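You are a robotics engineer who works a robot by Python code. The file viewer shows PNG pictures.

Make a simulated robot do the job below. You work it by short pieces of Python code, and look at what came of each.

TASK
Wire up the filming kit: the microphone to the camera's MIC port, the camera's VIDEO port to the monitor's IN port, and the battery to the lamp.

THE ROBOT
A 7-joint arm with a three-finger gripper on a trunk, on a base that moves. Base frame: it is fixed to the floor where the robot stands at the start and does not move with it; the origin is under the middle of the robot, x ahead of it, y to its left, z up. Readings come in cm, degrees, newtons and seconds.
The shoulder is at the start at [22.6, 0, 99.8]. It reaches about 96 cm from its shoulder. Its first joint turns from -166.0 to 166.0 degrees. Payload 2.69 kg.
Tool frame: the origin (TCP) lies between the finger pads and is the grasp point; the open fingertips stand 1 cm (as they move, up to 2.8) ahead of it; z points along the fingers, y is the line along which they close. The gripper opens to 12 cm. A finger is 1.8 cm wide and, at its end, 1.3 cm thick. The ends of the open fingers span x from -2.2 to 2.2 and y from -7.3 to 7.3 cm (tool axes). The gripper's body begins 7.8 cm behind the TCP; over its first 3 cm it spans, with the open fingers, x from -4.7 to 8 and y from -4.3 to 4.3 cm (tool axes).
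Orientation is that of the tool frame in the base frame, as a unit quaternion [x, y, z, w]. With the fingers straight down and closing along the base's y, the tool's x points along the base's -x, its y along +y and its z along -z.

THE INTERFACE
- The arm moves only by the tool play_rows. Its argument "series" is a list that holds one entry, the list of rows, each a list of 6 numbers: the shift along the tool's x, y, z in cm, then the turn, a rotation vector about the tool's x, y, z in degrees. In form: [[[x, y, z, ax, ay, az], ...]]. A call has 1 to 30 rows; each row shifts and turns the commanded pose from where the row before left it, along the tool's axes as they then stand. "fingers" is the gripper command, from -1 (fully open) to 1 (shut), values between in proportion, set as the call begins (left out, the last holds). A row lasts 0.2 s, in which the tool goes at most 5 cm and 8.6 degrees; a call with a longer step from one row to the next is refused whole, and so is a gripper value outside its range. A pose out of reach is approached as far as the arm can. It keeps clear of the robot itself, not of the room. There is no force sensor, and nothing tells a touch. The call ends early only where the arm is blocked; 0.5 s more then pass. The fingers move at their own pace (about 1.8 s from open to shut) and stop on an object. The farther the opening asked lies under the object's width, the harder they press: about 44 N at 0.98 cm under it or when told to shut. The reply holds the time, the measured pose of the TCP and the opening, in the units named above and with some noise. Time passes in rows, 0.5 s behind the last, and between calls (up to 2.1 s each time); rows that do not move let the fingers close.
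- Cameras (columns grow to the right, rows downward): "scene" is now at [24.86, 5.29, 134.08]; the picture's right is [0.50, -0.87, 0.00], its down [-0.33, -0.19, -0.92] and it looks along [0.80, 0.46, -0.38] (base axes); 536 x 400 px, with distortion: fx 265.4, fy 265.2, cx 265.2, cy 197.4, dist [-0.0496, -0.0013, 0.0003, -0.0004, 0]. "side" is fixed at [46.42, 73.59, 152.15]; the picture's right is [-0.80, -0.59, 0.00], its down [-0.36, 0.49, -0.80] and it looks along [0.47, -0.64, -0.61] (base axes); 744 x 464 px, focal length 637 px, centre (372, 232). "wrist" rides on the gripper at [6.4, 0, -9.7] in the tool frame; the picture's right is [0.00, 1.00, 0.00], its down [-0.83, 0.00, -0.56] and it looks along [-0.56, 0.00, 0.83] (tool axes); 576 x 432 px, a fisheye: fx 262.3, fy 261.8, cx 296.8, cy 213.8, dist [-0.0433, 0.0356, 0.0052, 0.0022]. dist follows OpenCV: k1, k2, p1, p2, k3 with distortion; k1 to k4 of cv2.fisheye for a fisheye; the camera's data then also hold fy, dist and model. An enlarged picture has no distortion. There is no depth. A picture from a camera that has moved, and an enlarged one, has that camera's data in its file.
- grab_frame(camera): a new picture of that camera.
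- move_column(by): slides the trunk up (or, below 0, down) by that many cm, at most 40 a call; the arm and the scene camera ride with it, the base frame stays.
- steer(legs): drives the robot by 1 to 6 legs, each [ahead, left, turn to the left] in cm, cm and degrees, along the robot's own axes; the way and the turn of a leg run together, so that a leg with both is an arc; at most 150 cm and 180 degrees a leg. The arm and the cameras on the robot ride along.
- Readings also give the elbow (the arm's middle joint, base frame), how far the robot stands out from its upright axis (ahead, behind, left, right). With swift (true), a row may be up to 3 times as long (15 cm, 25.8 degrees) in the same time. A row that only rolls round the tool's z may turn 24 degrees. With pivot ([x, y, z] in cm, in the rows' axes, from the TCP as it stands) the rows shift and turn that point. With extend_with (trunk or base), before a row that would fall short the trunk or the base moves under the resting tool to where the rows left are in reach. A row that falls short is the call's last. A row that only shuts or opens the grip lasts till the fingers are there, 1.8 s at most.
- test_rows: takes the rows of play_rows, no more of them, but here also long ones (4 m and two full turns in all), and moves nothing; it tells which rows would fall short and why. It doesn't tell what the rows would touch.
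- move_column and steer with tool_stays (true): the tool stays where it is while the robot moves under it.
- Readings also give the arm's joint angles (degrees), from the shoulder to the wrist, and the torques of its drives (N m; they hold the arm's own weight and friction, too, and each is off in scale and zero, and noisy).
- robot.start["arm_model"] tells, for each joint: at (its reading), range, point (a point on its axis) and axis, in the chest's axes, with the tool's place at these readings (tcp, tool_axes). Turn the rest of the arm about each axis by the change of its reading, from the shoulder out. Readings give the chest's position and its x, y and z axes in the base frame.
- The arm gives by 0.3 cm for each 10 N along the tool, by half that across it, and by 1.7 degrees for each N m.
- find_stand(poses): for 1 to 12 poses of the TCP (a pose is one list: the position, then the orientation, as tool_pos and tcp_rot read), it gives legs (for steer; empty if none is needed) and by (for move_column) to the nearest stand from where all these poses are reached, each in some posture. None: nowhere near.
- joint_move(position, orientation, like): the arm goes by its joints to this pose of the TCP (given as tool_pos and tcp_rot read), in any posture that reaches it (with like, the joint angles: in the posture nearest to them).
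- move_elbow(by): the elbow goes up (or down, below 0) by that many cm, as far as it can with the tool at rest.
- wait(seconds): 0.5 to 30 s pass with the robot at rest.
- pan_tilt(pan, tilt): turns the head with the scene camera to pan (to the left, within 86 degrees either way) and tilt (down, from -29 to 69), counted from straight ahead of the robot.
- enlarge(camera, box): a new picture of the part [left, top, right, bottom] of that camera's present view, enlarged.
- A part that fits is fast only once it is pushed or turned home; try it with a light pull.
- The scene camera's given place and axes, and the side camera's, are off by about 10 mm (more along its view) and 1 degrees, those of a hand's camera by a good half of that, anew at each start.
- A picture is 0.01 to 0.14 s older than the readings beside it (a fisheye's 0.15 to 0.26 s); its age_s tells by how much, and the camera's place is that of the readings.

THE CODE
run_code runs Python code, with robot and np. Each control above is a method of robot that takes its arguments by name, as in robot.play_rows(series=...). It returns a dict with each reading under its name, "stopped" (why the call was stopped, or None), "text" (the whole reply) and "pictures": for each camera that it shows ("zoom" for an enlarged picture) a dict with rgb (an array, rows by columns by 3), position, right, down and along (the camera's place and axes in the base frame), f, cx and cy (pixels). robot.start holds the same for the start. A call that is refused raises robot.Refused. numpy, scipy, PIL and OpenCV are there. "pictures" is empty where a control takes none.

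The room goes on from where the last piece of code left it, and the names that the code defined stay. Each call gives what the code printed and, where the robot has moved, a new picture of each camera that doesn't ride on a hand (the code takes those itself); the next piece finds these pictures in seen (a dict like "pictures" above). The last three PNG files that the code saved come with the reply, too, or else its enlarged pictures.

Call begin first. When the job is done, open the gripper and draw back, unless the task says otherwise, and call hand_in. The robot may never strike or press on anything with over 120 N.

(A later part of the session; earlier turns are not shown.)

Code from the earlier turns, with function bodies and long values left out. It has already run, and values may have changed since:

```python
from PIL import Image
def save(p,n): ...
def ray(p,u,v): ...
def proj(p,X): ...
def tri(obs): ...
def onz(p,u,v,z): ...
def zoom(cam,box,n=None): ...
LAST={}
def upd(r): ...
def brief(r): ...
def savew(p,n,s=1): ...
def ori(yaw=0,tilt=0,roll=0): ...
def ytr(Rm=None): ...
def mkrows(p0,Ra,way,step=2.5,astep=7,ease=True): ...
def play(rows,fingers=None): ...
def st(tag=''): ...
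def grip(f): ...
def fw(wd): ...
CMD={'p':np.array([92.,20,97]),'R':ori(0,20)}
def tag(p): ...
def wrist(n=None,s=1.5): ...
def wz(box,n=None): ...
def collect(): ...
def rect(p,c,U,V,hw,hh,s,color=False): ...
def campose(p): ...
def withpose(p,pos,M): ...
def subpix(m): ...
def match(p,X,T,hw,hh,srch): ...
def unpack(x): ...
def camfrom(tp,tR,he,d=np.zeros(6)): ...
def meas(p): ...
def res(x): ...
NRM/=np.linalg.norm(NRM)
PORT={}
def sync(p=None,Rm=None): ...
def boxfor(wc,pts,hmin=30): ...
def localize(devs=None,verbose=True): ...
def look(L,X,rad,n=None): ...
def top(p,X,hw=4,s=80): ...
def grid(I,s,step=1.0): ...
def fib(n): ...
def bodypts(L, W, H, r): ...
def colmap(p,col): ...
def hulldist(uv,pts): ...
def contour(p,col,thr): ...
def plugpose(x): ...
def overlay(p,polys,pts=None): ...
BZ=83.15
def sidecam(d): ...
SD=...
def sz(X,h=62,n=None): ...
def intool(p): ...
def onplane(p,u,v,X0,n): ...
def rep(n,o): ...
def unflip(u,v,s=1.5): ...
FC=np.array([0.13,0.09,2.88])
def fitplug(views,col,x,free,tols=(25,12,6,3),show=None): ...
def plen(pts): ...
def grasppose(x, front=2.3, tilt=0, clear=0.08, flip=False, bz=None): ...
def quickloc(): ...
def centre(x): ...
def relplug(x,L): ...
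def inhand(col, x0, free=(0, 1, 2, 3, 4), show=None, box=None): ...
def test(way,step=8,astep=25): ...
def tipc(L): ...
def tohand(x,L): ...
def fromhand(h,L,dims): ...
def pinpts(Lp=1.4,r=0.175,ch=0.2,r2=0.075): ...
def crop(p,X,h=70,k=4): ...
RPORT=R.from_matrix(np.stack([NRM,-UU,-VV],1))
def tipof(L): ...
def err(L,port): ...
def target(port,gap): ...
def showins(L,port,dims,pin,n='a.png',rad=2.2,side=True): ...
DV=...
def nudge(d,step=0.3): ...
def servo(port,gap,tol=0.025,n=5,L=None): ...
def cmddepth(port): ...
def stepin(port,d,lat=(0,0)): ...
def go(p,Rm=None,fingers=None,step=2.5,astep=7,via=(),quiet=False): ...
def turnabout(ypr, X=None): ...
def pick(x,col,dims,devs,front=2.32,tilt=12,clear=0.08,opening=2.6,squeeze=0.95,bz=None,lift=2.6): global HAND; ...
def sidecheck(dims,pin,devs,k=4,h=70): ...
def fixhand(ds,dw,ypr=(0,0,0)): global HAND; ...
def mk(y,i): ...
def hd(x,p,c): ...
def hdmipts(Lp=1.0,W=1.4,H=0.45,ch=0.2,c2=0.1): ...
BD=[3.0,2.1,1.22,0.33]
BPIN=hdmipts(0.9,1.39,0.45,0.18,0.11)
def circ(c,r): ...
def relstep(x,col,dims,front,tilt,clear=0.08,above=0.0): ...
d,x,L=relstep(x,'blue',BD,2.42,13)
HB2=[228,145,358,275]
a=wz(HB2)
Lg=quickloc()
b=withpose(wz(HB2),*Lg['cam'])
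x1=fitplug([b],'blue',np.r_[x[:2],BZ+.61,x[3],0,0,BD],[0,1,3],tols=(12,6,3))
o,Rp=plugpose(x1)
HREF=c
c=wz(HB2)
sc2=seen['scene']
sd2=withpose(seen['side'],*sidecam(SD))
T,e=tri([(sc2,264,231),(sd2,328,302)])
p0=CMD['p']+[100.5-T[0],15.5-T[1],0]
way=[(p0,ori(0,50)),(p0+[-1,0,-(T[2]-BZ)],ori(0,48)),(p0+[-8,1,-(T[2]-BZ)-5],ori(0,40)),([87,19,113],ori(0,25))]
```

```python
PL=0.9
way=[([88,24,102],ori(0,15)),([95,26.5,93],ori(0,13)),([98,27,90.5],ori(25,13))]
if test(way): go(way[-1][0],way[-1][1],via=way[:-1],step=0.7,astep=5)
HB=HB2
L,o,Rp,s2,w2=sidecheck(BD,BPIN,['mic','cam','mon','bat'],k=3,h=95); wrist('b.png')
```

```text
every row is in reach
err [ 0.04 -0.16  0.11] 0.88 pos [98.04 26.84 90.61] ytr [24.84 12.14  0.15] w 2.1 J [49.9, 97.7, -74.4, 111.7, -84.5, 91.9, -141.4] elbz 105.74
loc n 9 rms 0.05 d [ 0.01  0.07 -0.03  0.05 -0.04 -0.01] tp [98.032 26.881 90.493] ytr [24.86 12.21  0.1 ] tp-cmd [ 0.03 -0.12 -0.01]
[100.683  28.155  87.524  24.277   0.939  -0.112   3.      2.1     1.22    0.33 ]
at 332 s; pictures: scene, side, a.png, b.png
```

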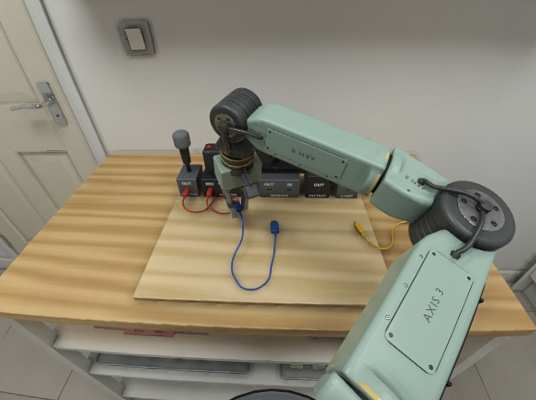

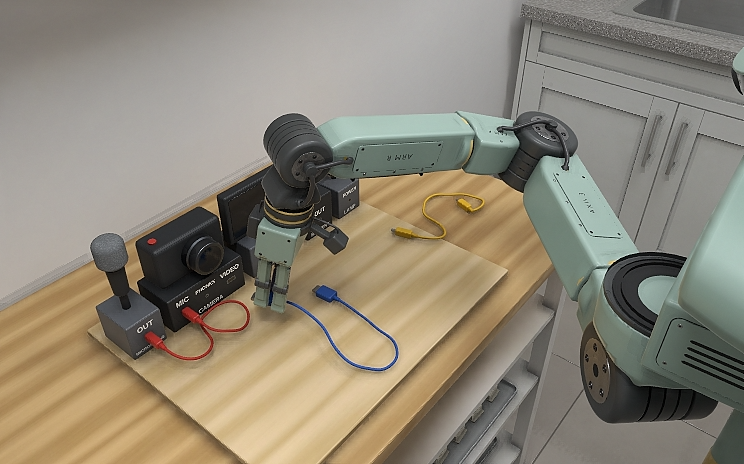

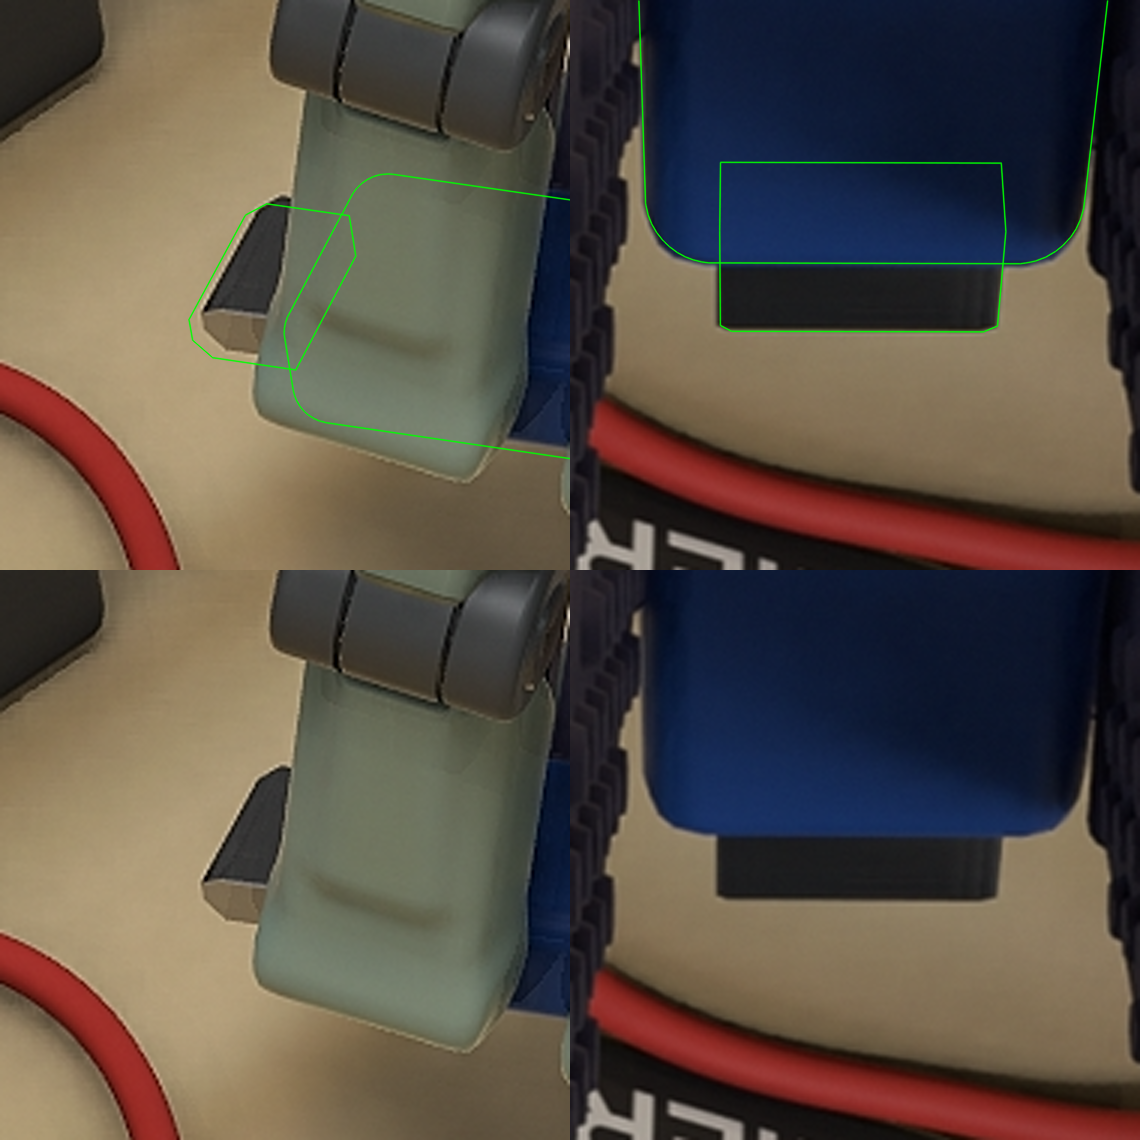

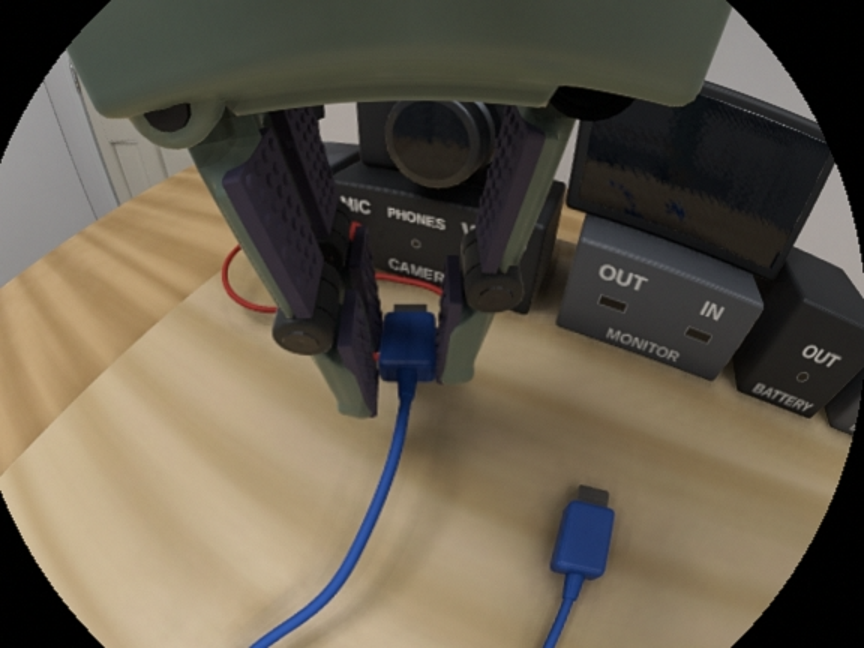

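```python
fixhand([13,-8.5],[-2,-2])
tp,tR=target('vid',1.5); print(tp,ytr(tR))
go(tp+[-2,0,0.5],tR,step=0.8,astep=5); go(tp,tR,step=0.5)
L=localize(DV['vid']); print(err(L,'vid')); showins(L,'vid',BD,BPIN); wrist('b.png')
```

```text
shift [-0.122 -0.017  0.095] [0.006, 0.006]
[102.719  26.877  88.985] [-1.755 13.154  0.2  ]
err [-0.15 -0.12 -0.02] 0.65 pos [100.57  26.76  89.47] ytr [-1.74 12.51  0.08] w 2.1 J [46.1, 100.5, -78.7, 107.5, -87.9, 92.0, -115.7] elbz 106.9
err [ 0.15 -0.03 -0.03] 0.65 pos [102.87  26.85  88.96] ytr [-1.74 12.51  0.08] w 2.1 J [44.3, 100.1, -80.0, 103.5, -88.9, 91.3, -118.1] elbz 106.69
loc n 11 rms 0.06 d [-0.09 -0.01  0.01  0.01  0.03  0.04] tp [102.778  26.787  88.963] ytr [-1.54 12.57  0.09] tp-cmd [ 0.06 -0.09 -0.02]
(array([-1.466, -0.081, -0.06 ]), array([ 0.185,  0.579, -0.117]))
at 336 s; pictures: scene, side, a.png, b.png
```

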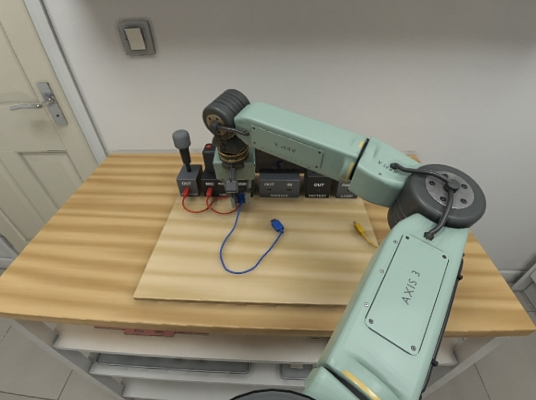

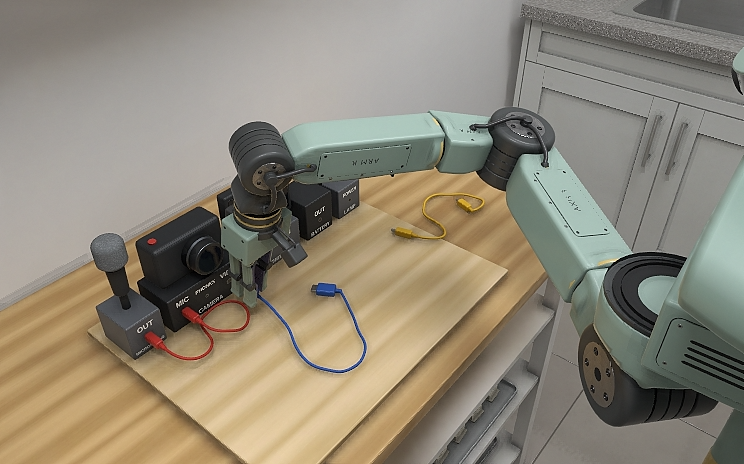

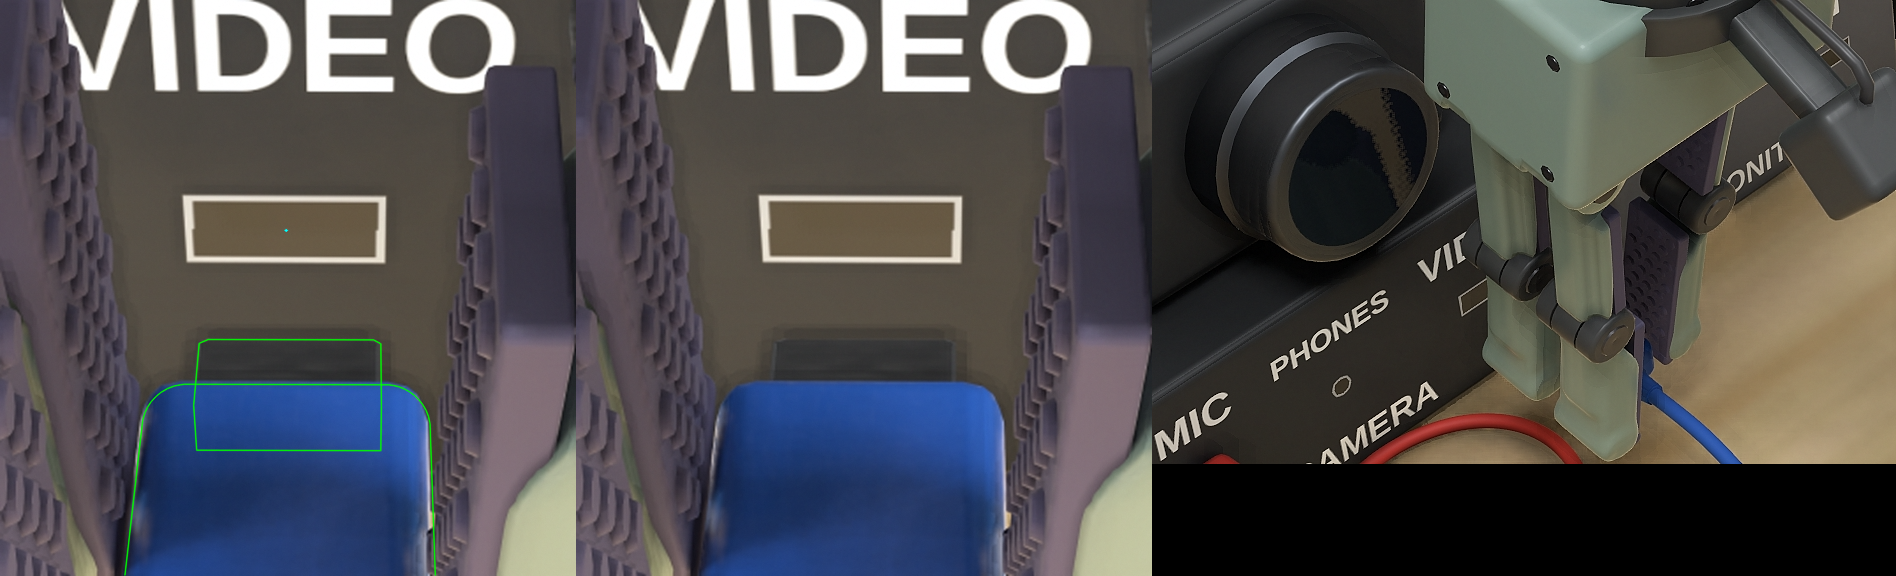

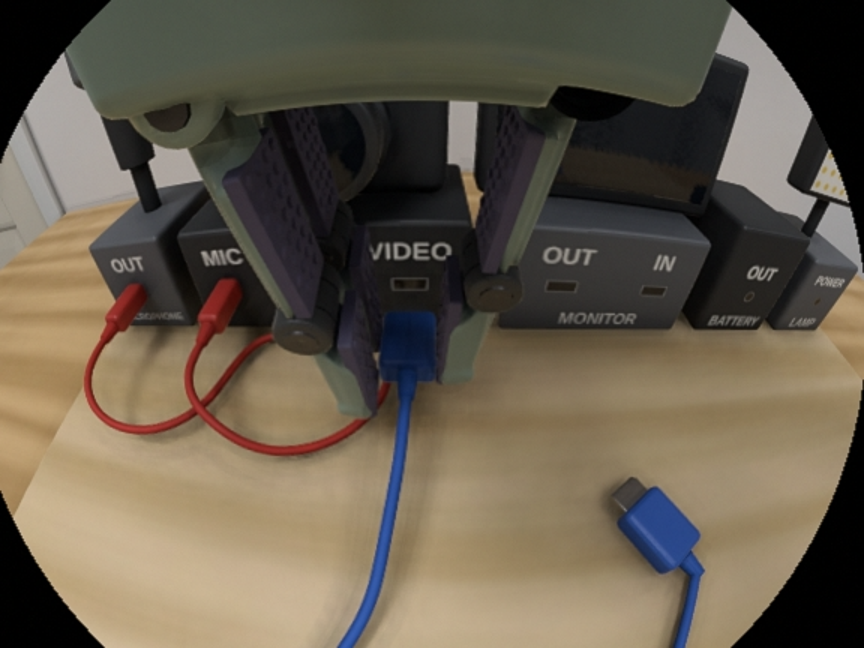

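```python
turnabout([-0.15,-0.6,0.1])
L=servo('vid',0.25,tol=0.03,n=4); e,a=err(L,'vid'); showins(L,'vid',BD,BPIN,'b.png')
if np.abs(e[1:]).max()<0.06:
    nudge([0.05,-e[1]*.7,-e[2]*.7],0.1); L=stepin('vid',0.45); showins(L,'vid',BD,BPIN)
```

```text
e [-0.319 -0.007 -0.055] a [-0.33  0.1  -0.13] n 10
  e [-0.32  -0.007 -0.057] a [-0.33  0.1  -0.12] n 10
  e [-0.222  0.097  0.044] a [-0.32  0.08 -0.11] n 10
  e [-0.221 -0.007  0.031] a [-0.32  0.1  -0.1 ] n 10
cmd [0.29 0.05 0.08] e [0.102 0.023 0.01 ] a [-0.31  0.18 -0.13] n 10 tq [-0.14, 17.76, 9.81, -2.99, -0.99, -0.35, 0.07] w 2.1
at 343 s; pictures: scene, side, b.png, a.png
```

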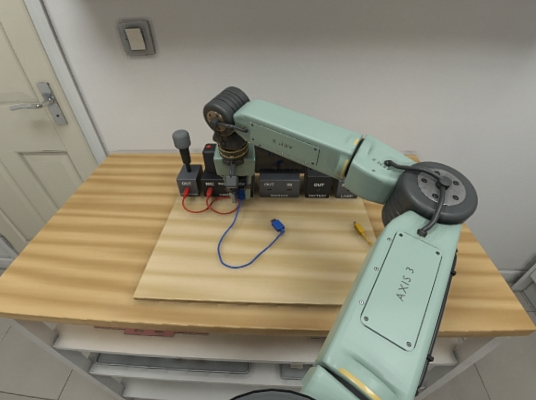

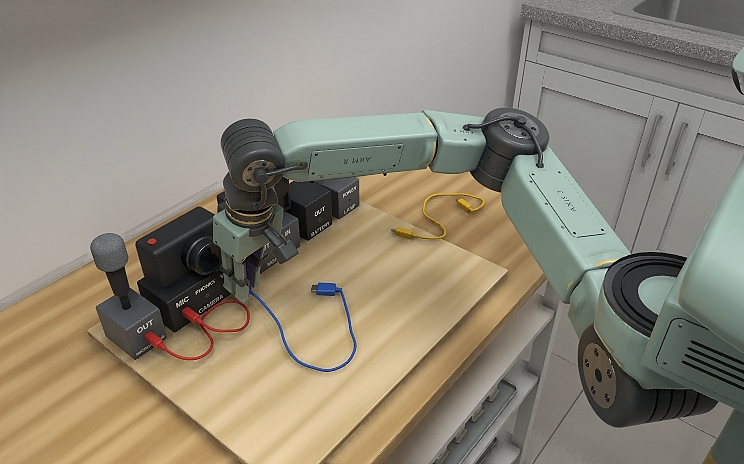

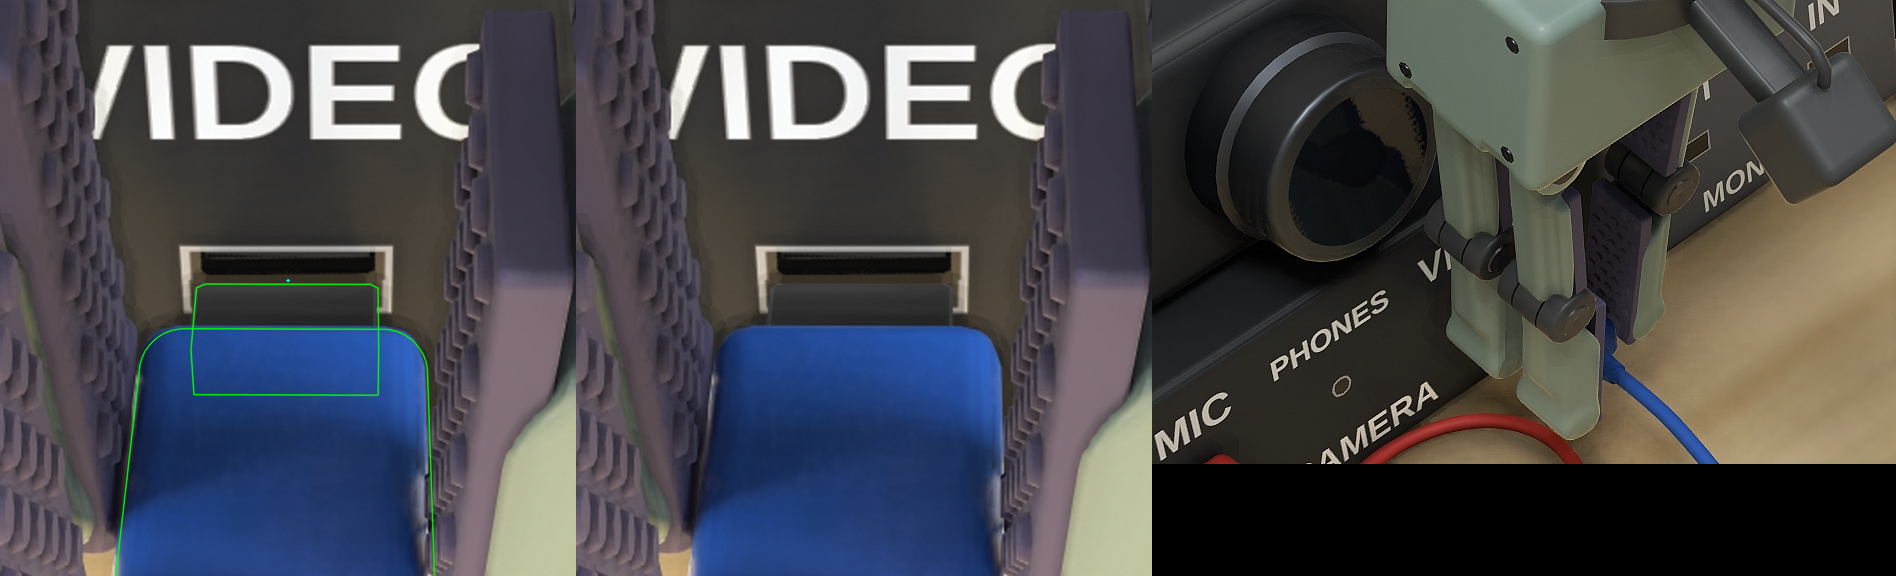

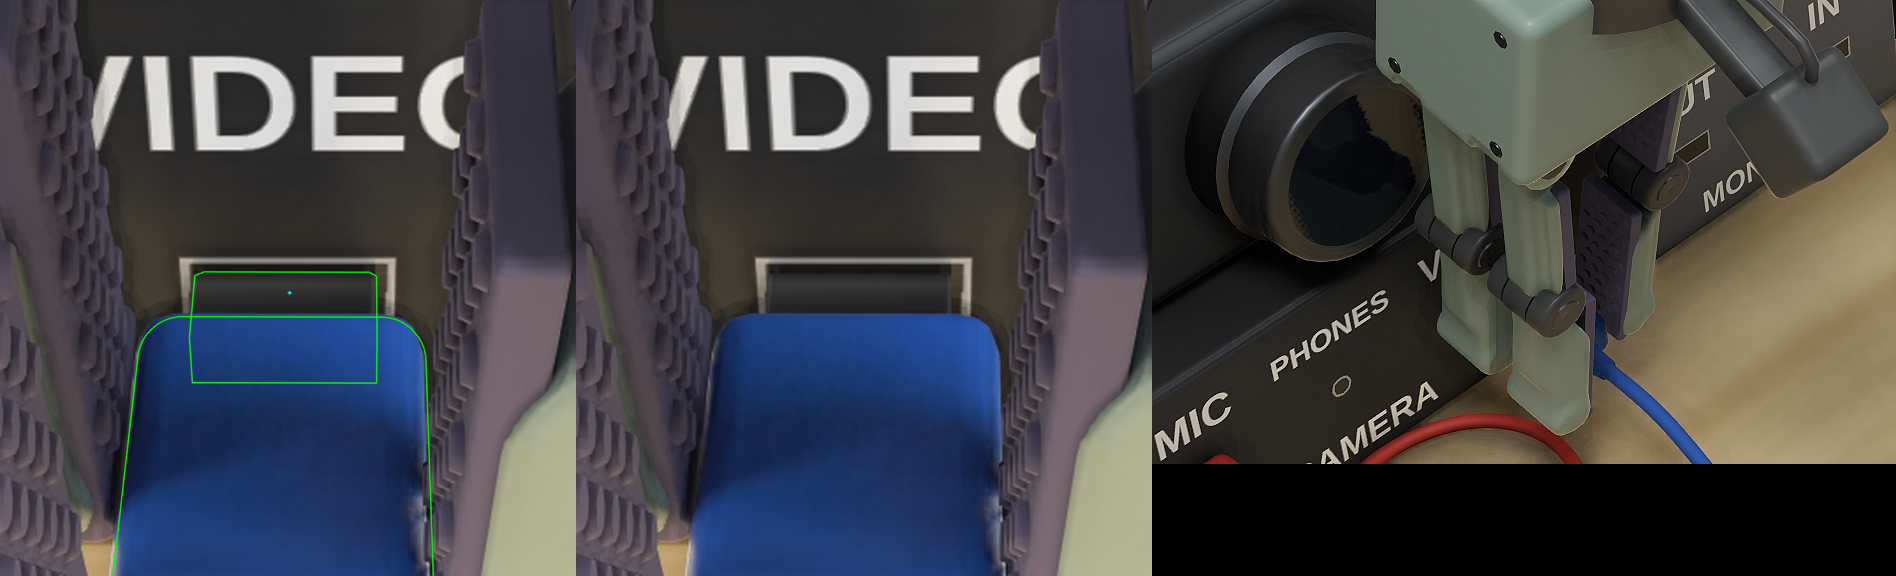

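```python
L=stepin('vid',0.1,(-0.06,-0.02)); L=stepin('vid',0.15); showins(L,'vid',BD,BPIN)
```

```text
cmd [ 0.39 -0.01  0.06] e [ 0.214 -0.013  0.007] a [-0.14  0.15 -0.  ] n 10 tq [0.56, 17.19, 8.87, -3.9, -1.37, -0.16, 0.12] w 2.1
cmd [ 0.54 -0.01  0.06] e [ 0.319 -0.028  0.008] a [-0.2   0.35 -0.03] n 10 tq [0.55, 17.77, 9.16, -3.94, -2.06, -0.62, 0.11] w 2.1
at 346 s; pictures: scene, side, a.png
```

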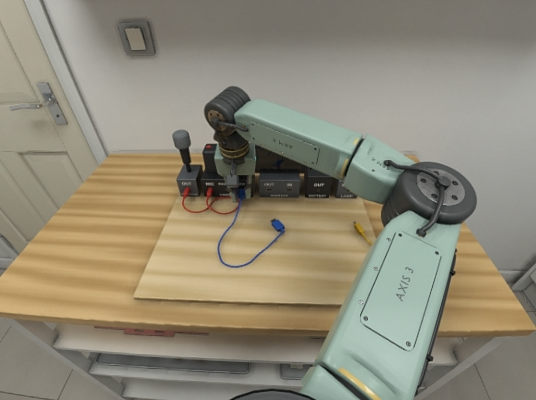

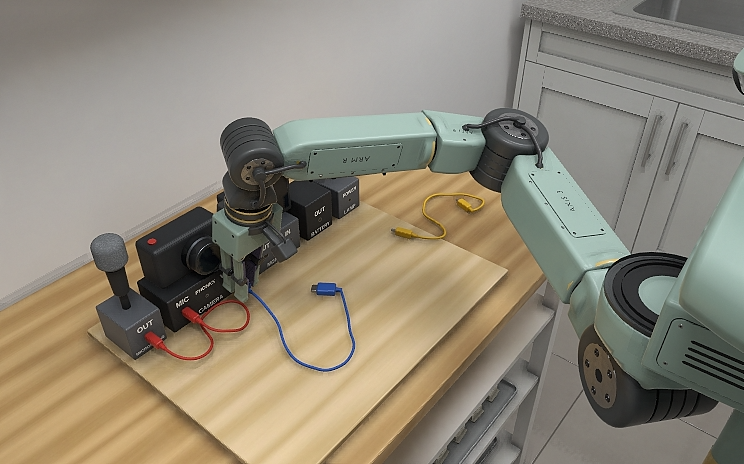

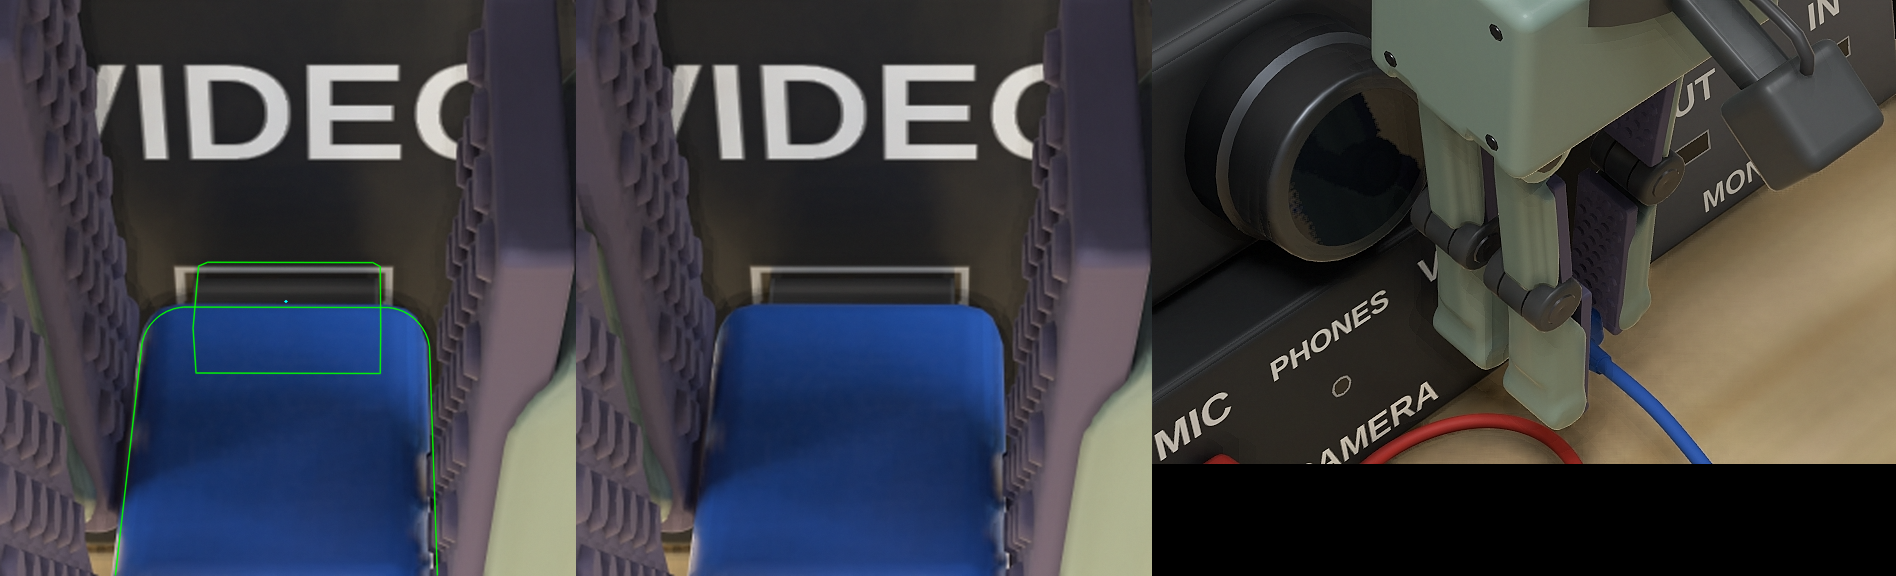

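```python
turnabout([0.1,-0.6,0])
L=stepin('vid',0.2,(0.02,0))
for d in (0.2,0.2,0.15,0.15): L=stepin('vid',d)
showins(L,'vid',BD,BPIN)
```

```text
cmd [0.74 0.01 0.07] e [ 0.383 -0.028  0.007] a [-0.04 -0.29  0.08] n 10 tq [0.56, 18.19, 9.64, -4.98, -2.54, -0.78, 0.08] w 2.1
cmd [0.94 0.01 0.07] e [ 0.505 -0.027  0.009] a [-0.08  0.14  0.04] n 10 tq [0.93, 19.21, 10.3, -5.83, -3.43, -1.51, 0.08] w 2.1
cmd [1.14 0.01 0.07] e [ 0.743 -0.028  0.008] a [-0.11 -0.19  0.07] n 10 tq [1.06, 18.39, 9.66, -4.26, -2.62, -1.09, 0.12] w 2.1
cmd [1.29 0.01 0.07] e [ 0.896 -0.028  0.007] a [-0.09 -0.05  0.05] n 10 tq [1.06, 18.8, 10.22, -5.25, -2.75, -1.12, 0.13] w 2.1
cmd [1.44 0.01 0.07] e [ 0.903 -0.03   0.008] a [0.02 0.24 0.  ] n 10 tq [0.92, 19.74, 10.95, -6.06, -3.88, -1.92, 0.13] w 2.1
at 352 s; pictures: scene, side, a.png
```

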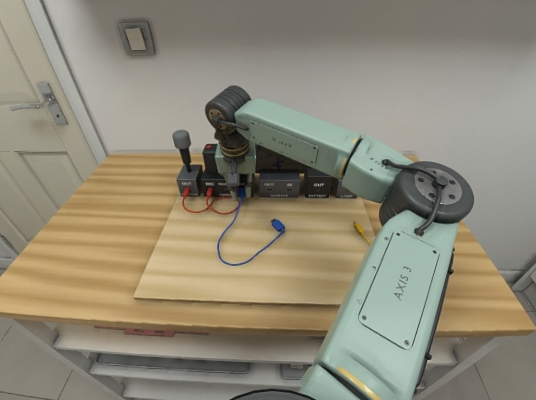

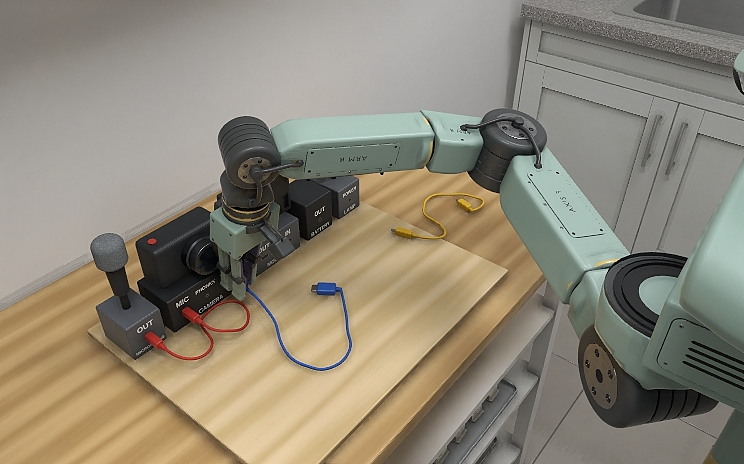

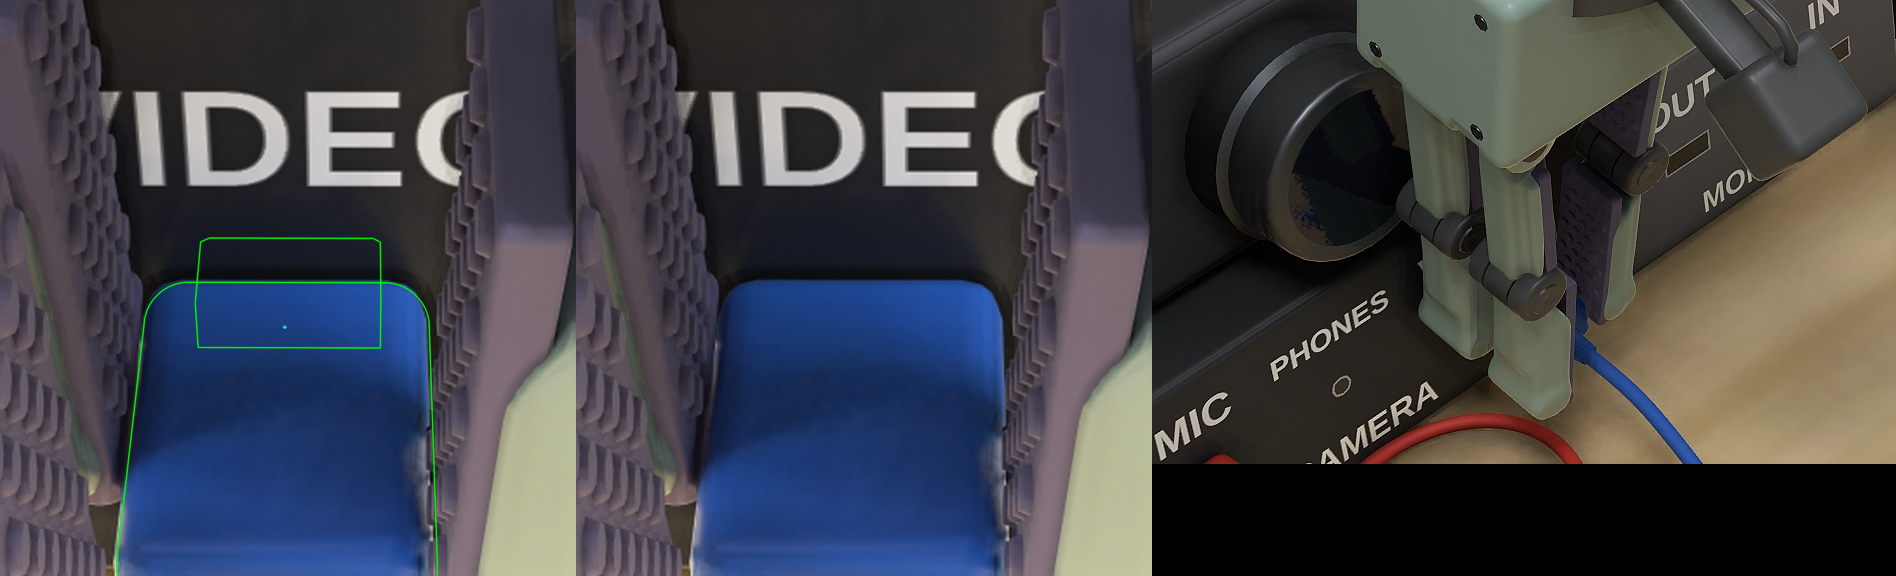

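```python
L=stepin('vid',0.06)
nudge([-0.25,0,0],0.12); turnabout([0,0.55,0])
L=stepin('vid',-0.25); L=stepin('vid',-0.2); L=stepin('vid',0.35); L=stepin('vid',-0.14)
grip(fw(3.2))
go(CMD['p']+[-1.5,0,1.5],step=0.5); go(CMD['p']+[-1.5,0,2],step=0.6); go([97,17,93],ori(10,8),step=1.2,fingers=fw(8))
s=sz(PORT['vid']-NRM*1.5,62,'b.png')
x=fitplug([s],'blue',np.r_[PORT['vid'],-2.3,0,0,BD],[0,1,3,4],tols=(6,3,2)); print('seated offset',RPORT.inv().apply(x[:3]-PORT['vid']))
wrist('a.png')
```

```text
cmd [1.5  0.01 0.07] e [ 0.903 -0.03   0.008] a [ 0.01  0.24 -0.01] n 10 tq [1.03, 19.93, 10.71, -5.99, -3.91, -1.92, 0.11] w 2.1
cmd [1.   0.01 0.06] e [ 0.904 -0.029  0.007] a [0.01 0.02 0.02] n 10 tq [-0.47, 17.54, 9.68, -3.28, -1.34, -0.76, 0.11] w 2.1
cmd [0.8  0.01 0.06] e [ 0.902 -0.032  0.01 ] a [ 0.01 -0.36  0.08] n 10 tq [-0.54, 16.73, 8.5, -1.27, 0.14, 0.36, 0.11] w 2.1
cmd [1.15 0.01 0.06] e [ 0.903 -0.03   0.008] a [0.09 0.16 0.04] n 10 tq [0.14, 18.18, 9.54, -3.59, -1.53, -0.59, 0.06] w 2.1
cmd [1.01 0.01 0.06] e [ 0.902 -0.032  0.01 ] a [ 0.04 -0.08  0.06] n 10 tq [0.22, 18.02, 9.46, -2.76, -0.68, 0.0, 0.1] w 2.1
grip pos [104.98  26.61  88.92] ytr [-1.88 13.21  0.33] w 3.2 J [42.5, 100.1, -80.8, 99.1, -89.8, 90.4, -120.6] elbz 106.82
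err [-0.16 -0.12 -0.09] 0.60 pos [103.54  26.67  90.41] ytr [-1.88 13.21  0.33] w 3.2 J [43.9, 101.2, -79.2, 101.7, -88.3, 91.4, -119.1] elbz 107.41
err [-0.07  0.    0.07] 0.60 pos [102.13  26.79  92.57] ytr [-1.88 13.21  0.33] w 3.2 J [44.9, 102.8, -76.9, 103.4, -86.0, 93.0, -118.0] elbz 108.6
err [-0.13  0.15  0.08] 0.52 pos [96.87 17.15 93.08] ytr [10.    7.49  0.04] w 7.98 J [59.9, 99.9, -71.9, 109.3, -79.4, 97.9, -137.8] elbz 107.34
fit [108.145  26.735  86.16    0.614  -2.344   0.      3.      2.1     1.22    0.33 ] rms 0.72 [140]
seated offset [0.161 0.017 0.   ]
at 364 s; pictures: scene, side, b.png, a.png
```

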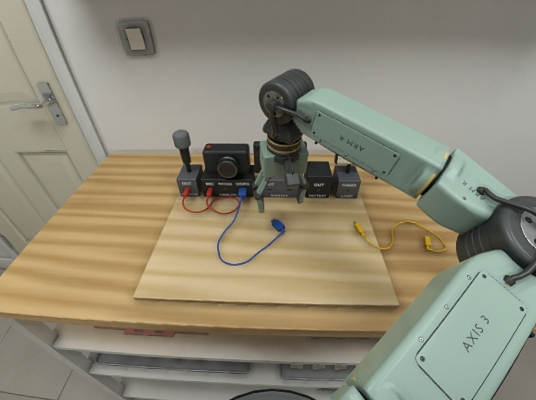

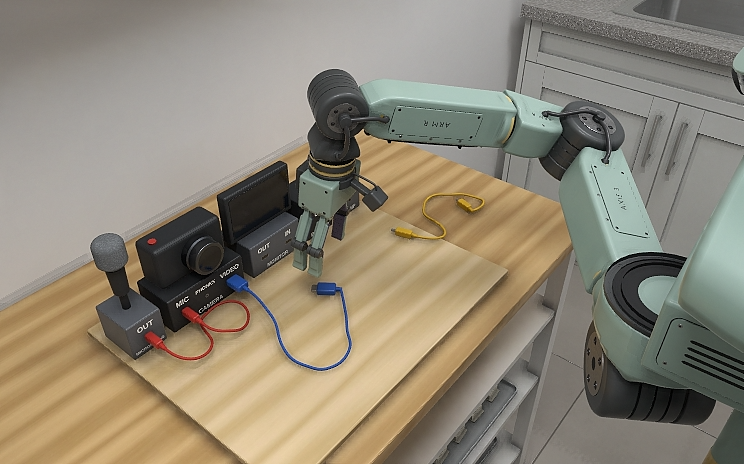

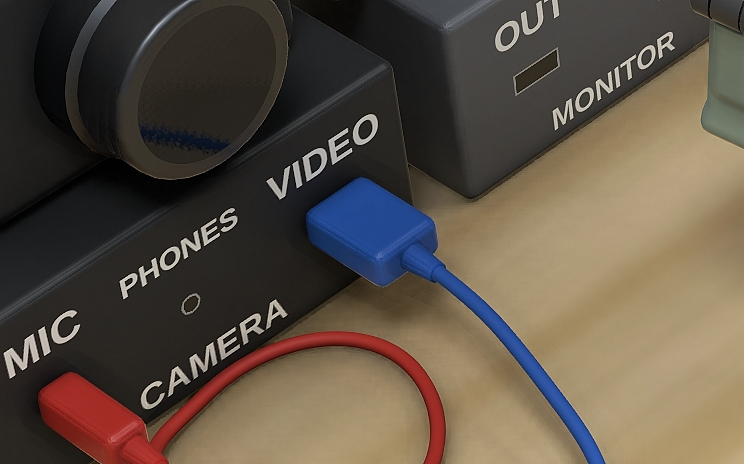

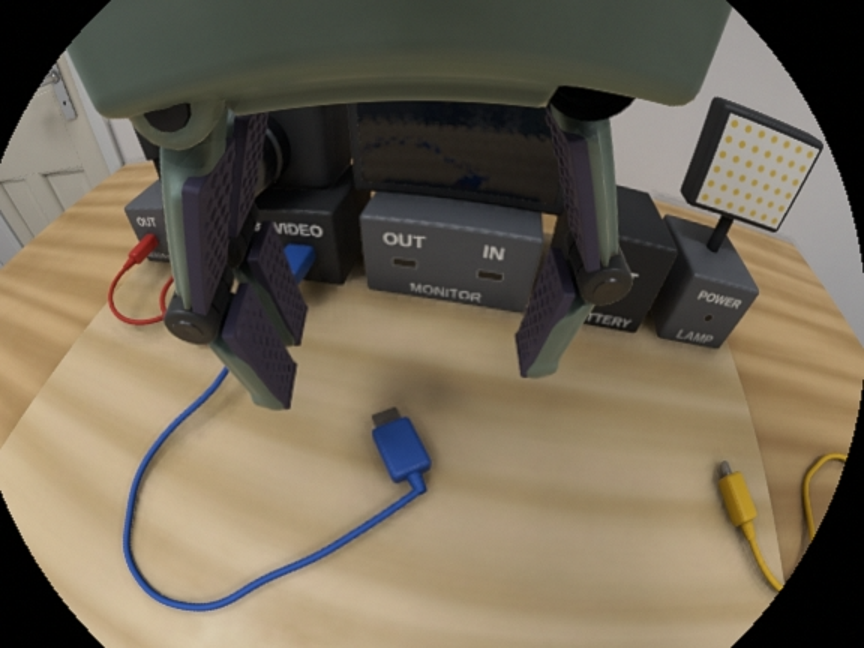

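```python
L=localize(['cam','mon','bat','lamp']); sd2=withpose(seen['side'],*sidecam(SD)); c1=onz(sd2,326,288,83.9); print(c1)
q1=look(L,c1,3.5); q2=sz(c1,62)
x=fitplug([q1,q2],'blue',np.r_[c1[:2]+[1.25,.85],83.76,33,0,0,BD],[0,1,3],tols=(40,20,10,5))
BP=fitplug([q1,q2],'blue',x,range(6),tols=(6,3,2),show='a.png')
gp,gR=grasppose(BP,front=0.9,tilt=0,clear=0.25)
test([(gp+[0,0,4],gR),(gp,gR),([99,14,87],ori(-15,0))])
```

```text
loc n 12 rms 0.11 d [ 0.02 -0.06 -0.11  0.09 -0.05 -0.02] tp [96.929 17.004 92.961] ytr [9.97 7.44 0.05] tp-cmd [-0.07  0.   -0.04]
[96.575 17.518 83.9  ]
fit [97.75  18.351 83.76  34.236  0.     0.     3.     2.1    1.22   0.33 ] rms 0.73 [410, 221]
fit [97.756 18.352 83.743 34.119  0.308 -1.839  3.     2.1    1.22   0.33 ] rms 0.54 [407, 217]
every row is in reach
at 364 s; pictures: scene, side, a.png
```

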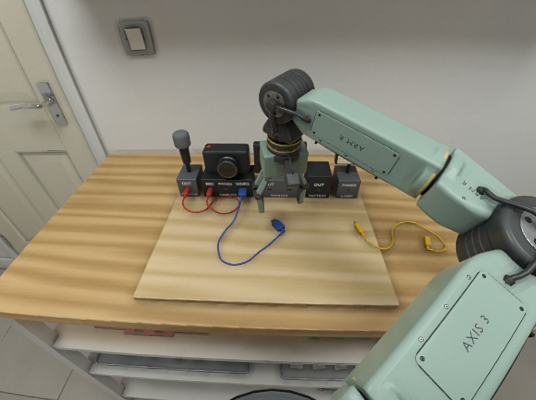

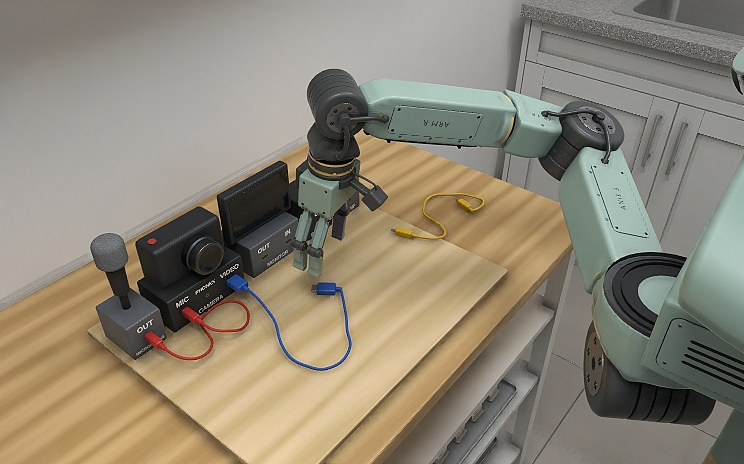

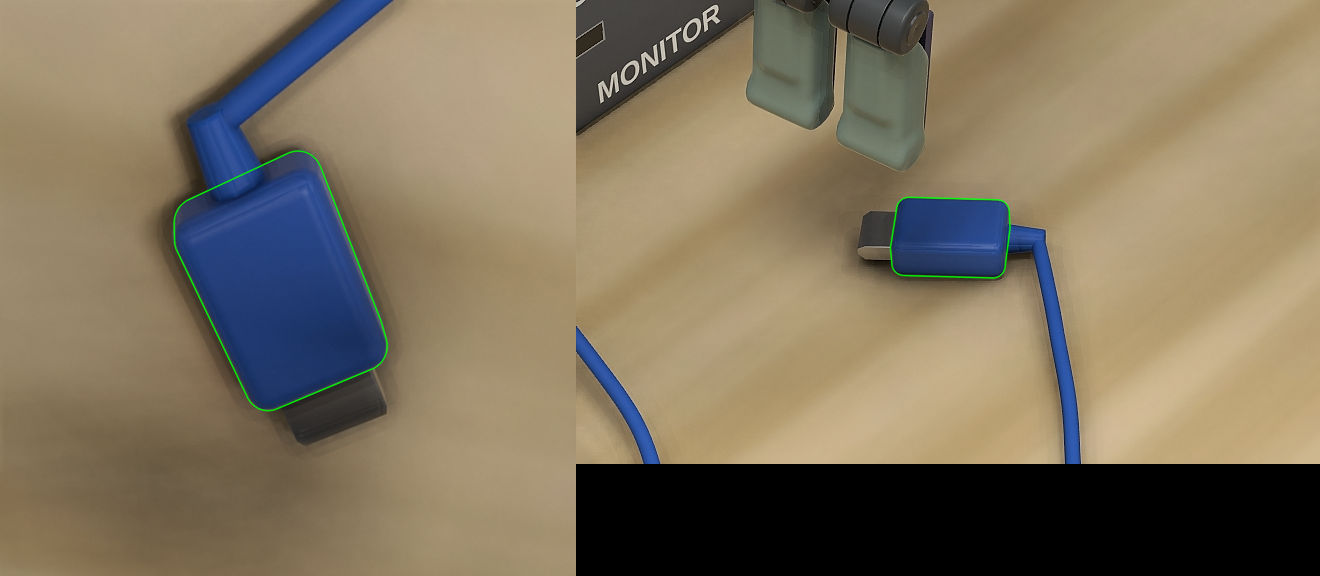

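```python
go(gp+[0,0,3.5],gR,step=1,fingers=fw(3.6)); go(gp+[0,0,0.8],gR,step=0.6)
L=localize(['cam','mon','bat','lamp']); want=gp+gR.apply(FC); d=want-tipc(L); print(d); go(CMD['p']+d,step=0.3)
grip(fw(2.4)); grip(fw(1.6)); grip(fw(1.6)); z0=CMD['p'][2]
go(CMD['p']+[0,0,1.0],step=0.5); wrist('a.png')
go([99.5,14,z0+1],ori(-18,0),step=0.6,astep=5); wrist('b.png')
```

```text
err [-0.17 -0.06 -0.03] 0.73 pos [97.   17.79 89.75] ytr [34.19 -0.59  0.42] w 3.65 J [55.1, 98.2, -76.5, 104.5, -77.9, 101.4, -162.5] elbz 105.68
err [-0.21 -0.08  0.03] 0.73 pos [96.96 17.77 87.11] ytr [34.08 -0.59  0.42] w 3.65 J [55.7, 96.2, -78.8, 105.9, -80.3, 99.5, -162.2] elbz 104.5
loc n 6 rms 0.04 d [0.09 0.02 0.01 0.05 0.   0.11] tp [97.138 17.784 87.073] ytr [34.31 -0.58  0.45] tp-cmd [-0.03 -0.06 -0.01]
[ 0.068  0.059 -0.796]
err [ 0.04  0.02 -0.03] 0.73 pos [97.28 17.92 86.25] ytr [34.08 -0.59  0.42] w 3.65 J [55.5, 95.7, -79.5, 106.0, -81.0, 98.9, -162.2] elbz 104.21
grip pos [97.28 17.92 86.25] ytr [34.08 -0.59  0.42] w 2.43 J [55.6, 95.7, -79.5, 106.0, -81.0, 98.9, -162.2] elbz 104.21
grip pos [97.28 17.92 86.25] ytr [34.08 -0.59  0.42] w 2.14 J [55.6, 95.7, -79.5, 106.0, -81.0, 98.9, -162.2] elbz 104.21
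grip pos [97.28 17.92 86.25] ytr [34.08 -0.59  0.42] w 2.14 J [55.6, 95.7, -79.5, 106.0, -81.0, 98.9, -162.2] elbz 104.21
err [-0.23 -0.08 -0.03] 0.73 pos [97.01 17.82 87.25] ytr [34.08 -0.59  0.42] w 2.14 J [55.6, 96.4, -78.7, 105.9, -80.1, 99.5, -162.1] elbz 104.52
err [-0.06  0.03 -0.05] 0.62 pos [99.44 14.03 87.23] ytr [-18.06  -0.53  -0.32] w 2.14 J [57.5, 99.1, -81.5, 100.3, -79.2, 97.1, -117.6] elbz 106.19
at 373 s; pictures: scene, side, a.png, b.png
```

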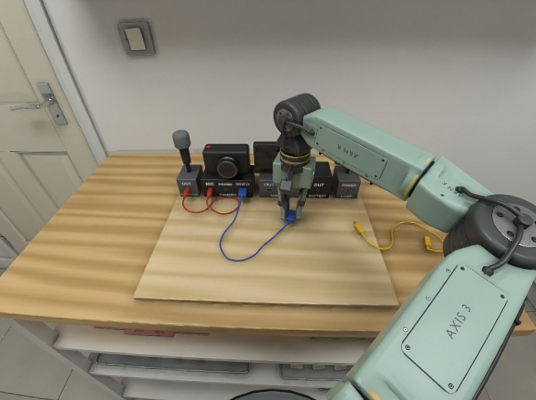

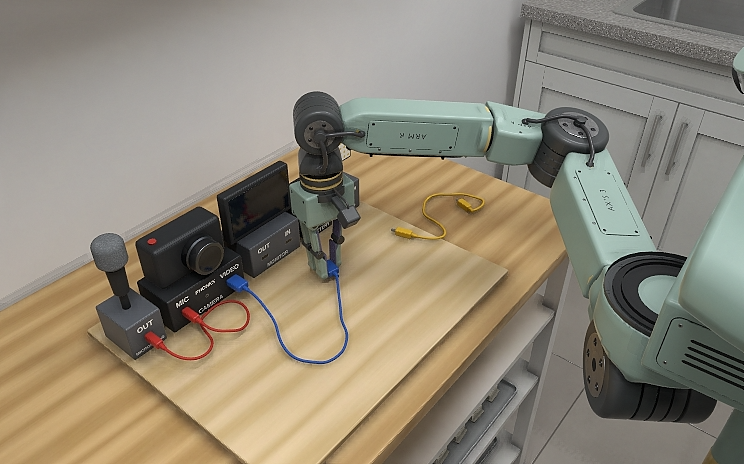

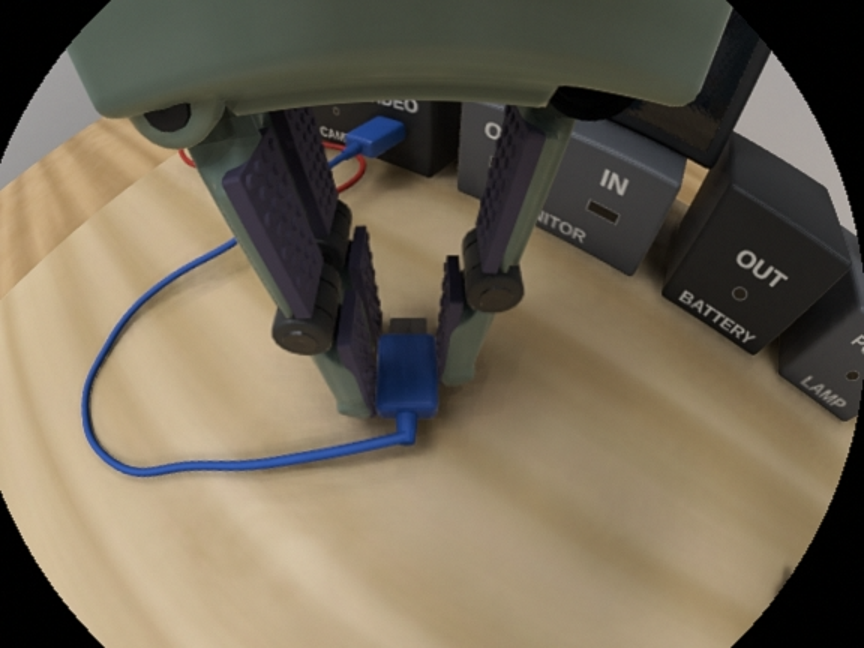

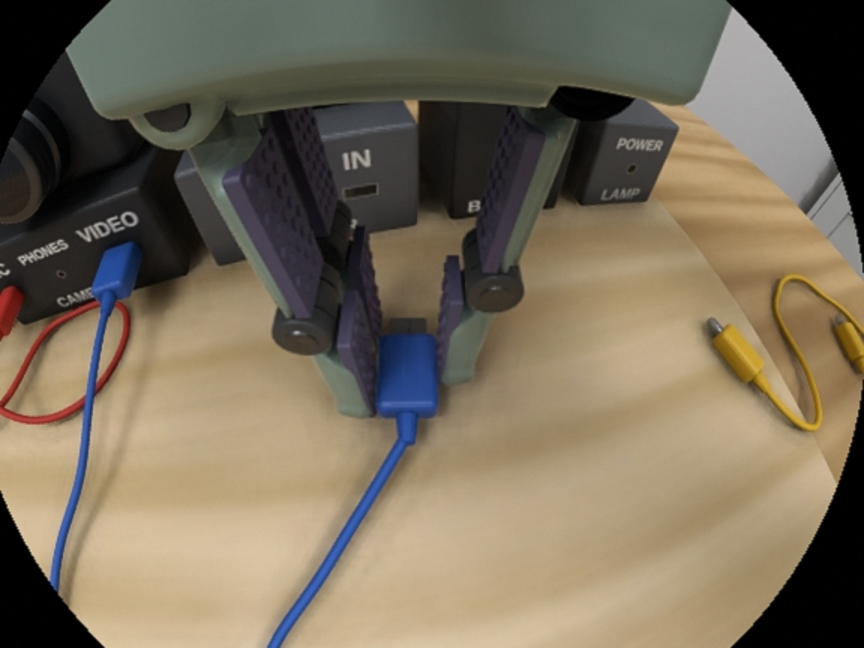

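```python
go([99.5,14,z0+1],ori(-25,0),step=0.6,astep=5,quiet=True); go([99.5,14,z0+0.03],step=0.4)
grip(fw(3.8)); go([97.5,15,91],ori(-20,12),step=1,fingers=fw(7))
L=localize(['cam','mon','bat','lamp']); c1=np.array([99,14.2,83.8])
q1=look(L,c1,3.5); q2=sz(c1,62); wrist('b.png')
x=fitplug([q1],'blue',np.r_[100.3,13.6,83.76,-25,0,0,BD],[0,1,3],tols=(60,40,20,10,5))
BP=fitplug([q1,q2],'blue',x,[0,1,3],tols=(6,3,2),show='a.png')
```

```text
err [-0.16 -0.07  0.11] 0.59 pos [99.34 13.93 86.42] ytr [-24.96  -0.53  -0.24] w 2.14 J [57.7, 98.9, -82.6, 100.7, -79.5, 96.0, -110.7] elbz 105.9
grip pos [99.45 13.91 86.24] ytr [-24.96  -0.53  -0.24] w 3.84 J [57.7, 98.8, -82.7, 100.8, -79.6, 95.9, -110.7] elbz 105.61
err [-0.18  0.02  0.03] 0.76 pos [97.32 15.02 91.03] ytr [-20.2   11.51  -0.52] w 6.96 J [62.2, 103.4, -77.0, 112.6, -83.7, 93.5, -107.7] elbz 109.13
loc n 12 rms 0.09 d [ 0.02 -0.01  0.03  0.03 -0.02  0.07] tp [97.403 14.972 90.99 ] ytr [-20.04  11.36  -0.5 ] tp-cmd [-0.1  -0.03 -0.01]
fit [100.048  13.601  83.76  -24.534   0.      0.      3.      2.1     1.22    0.33 ] rms 0.77 [456]
fit [100.047  13.599  83.76  -24.57    0.      0.      3.      2.1     1.22    0.33 ] rms 0.65 [452, 179]
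at 378 s; pictures: scene, side, b.png, a.png
```

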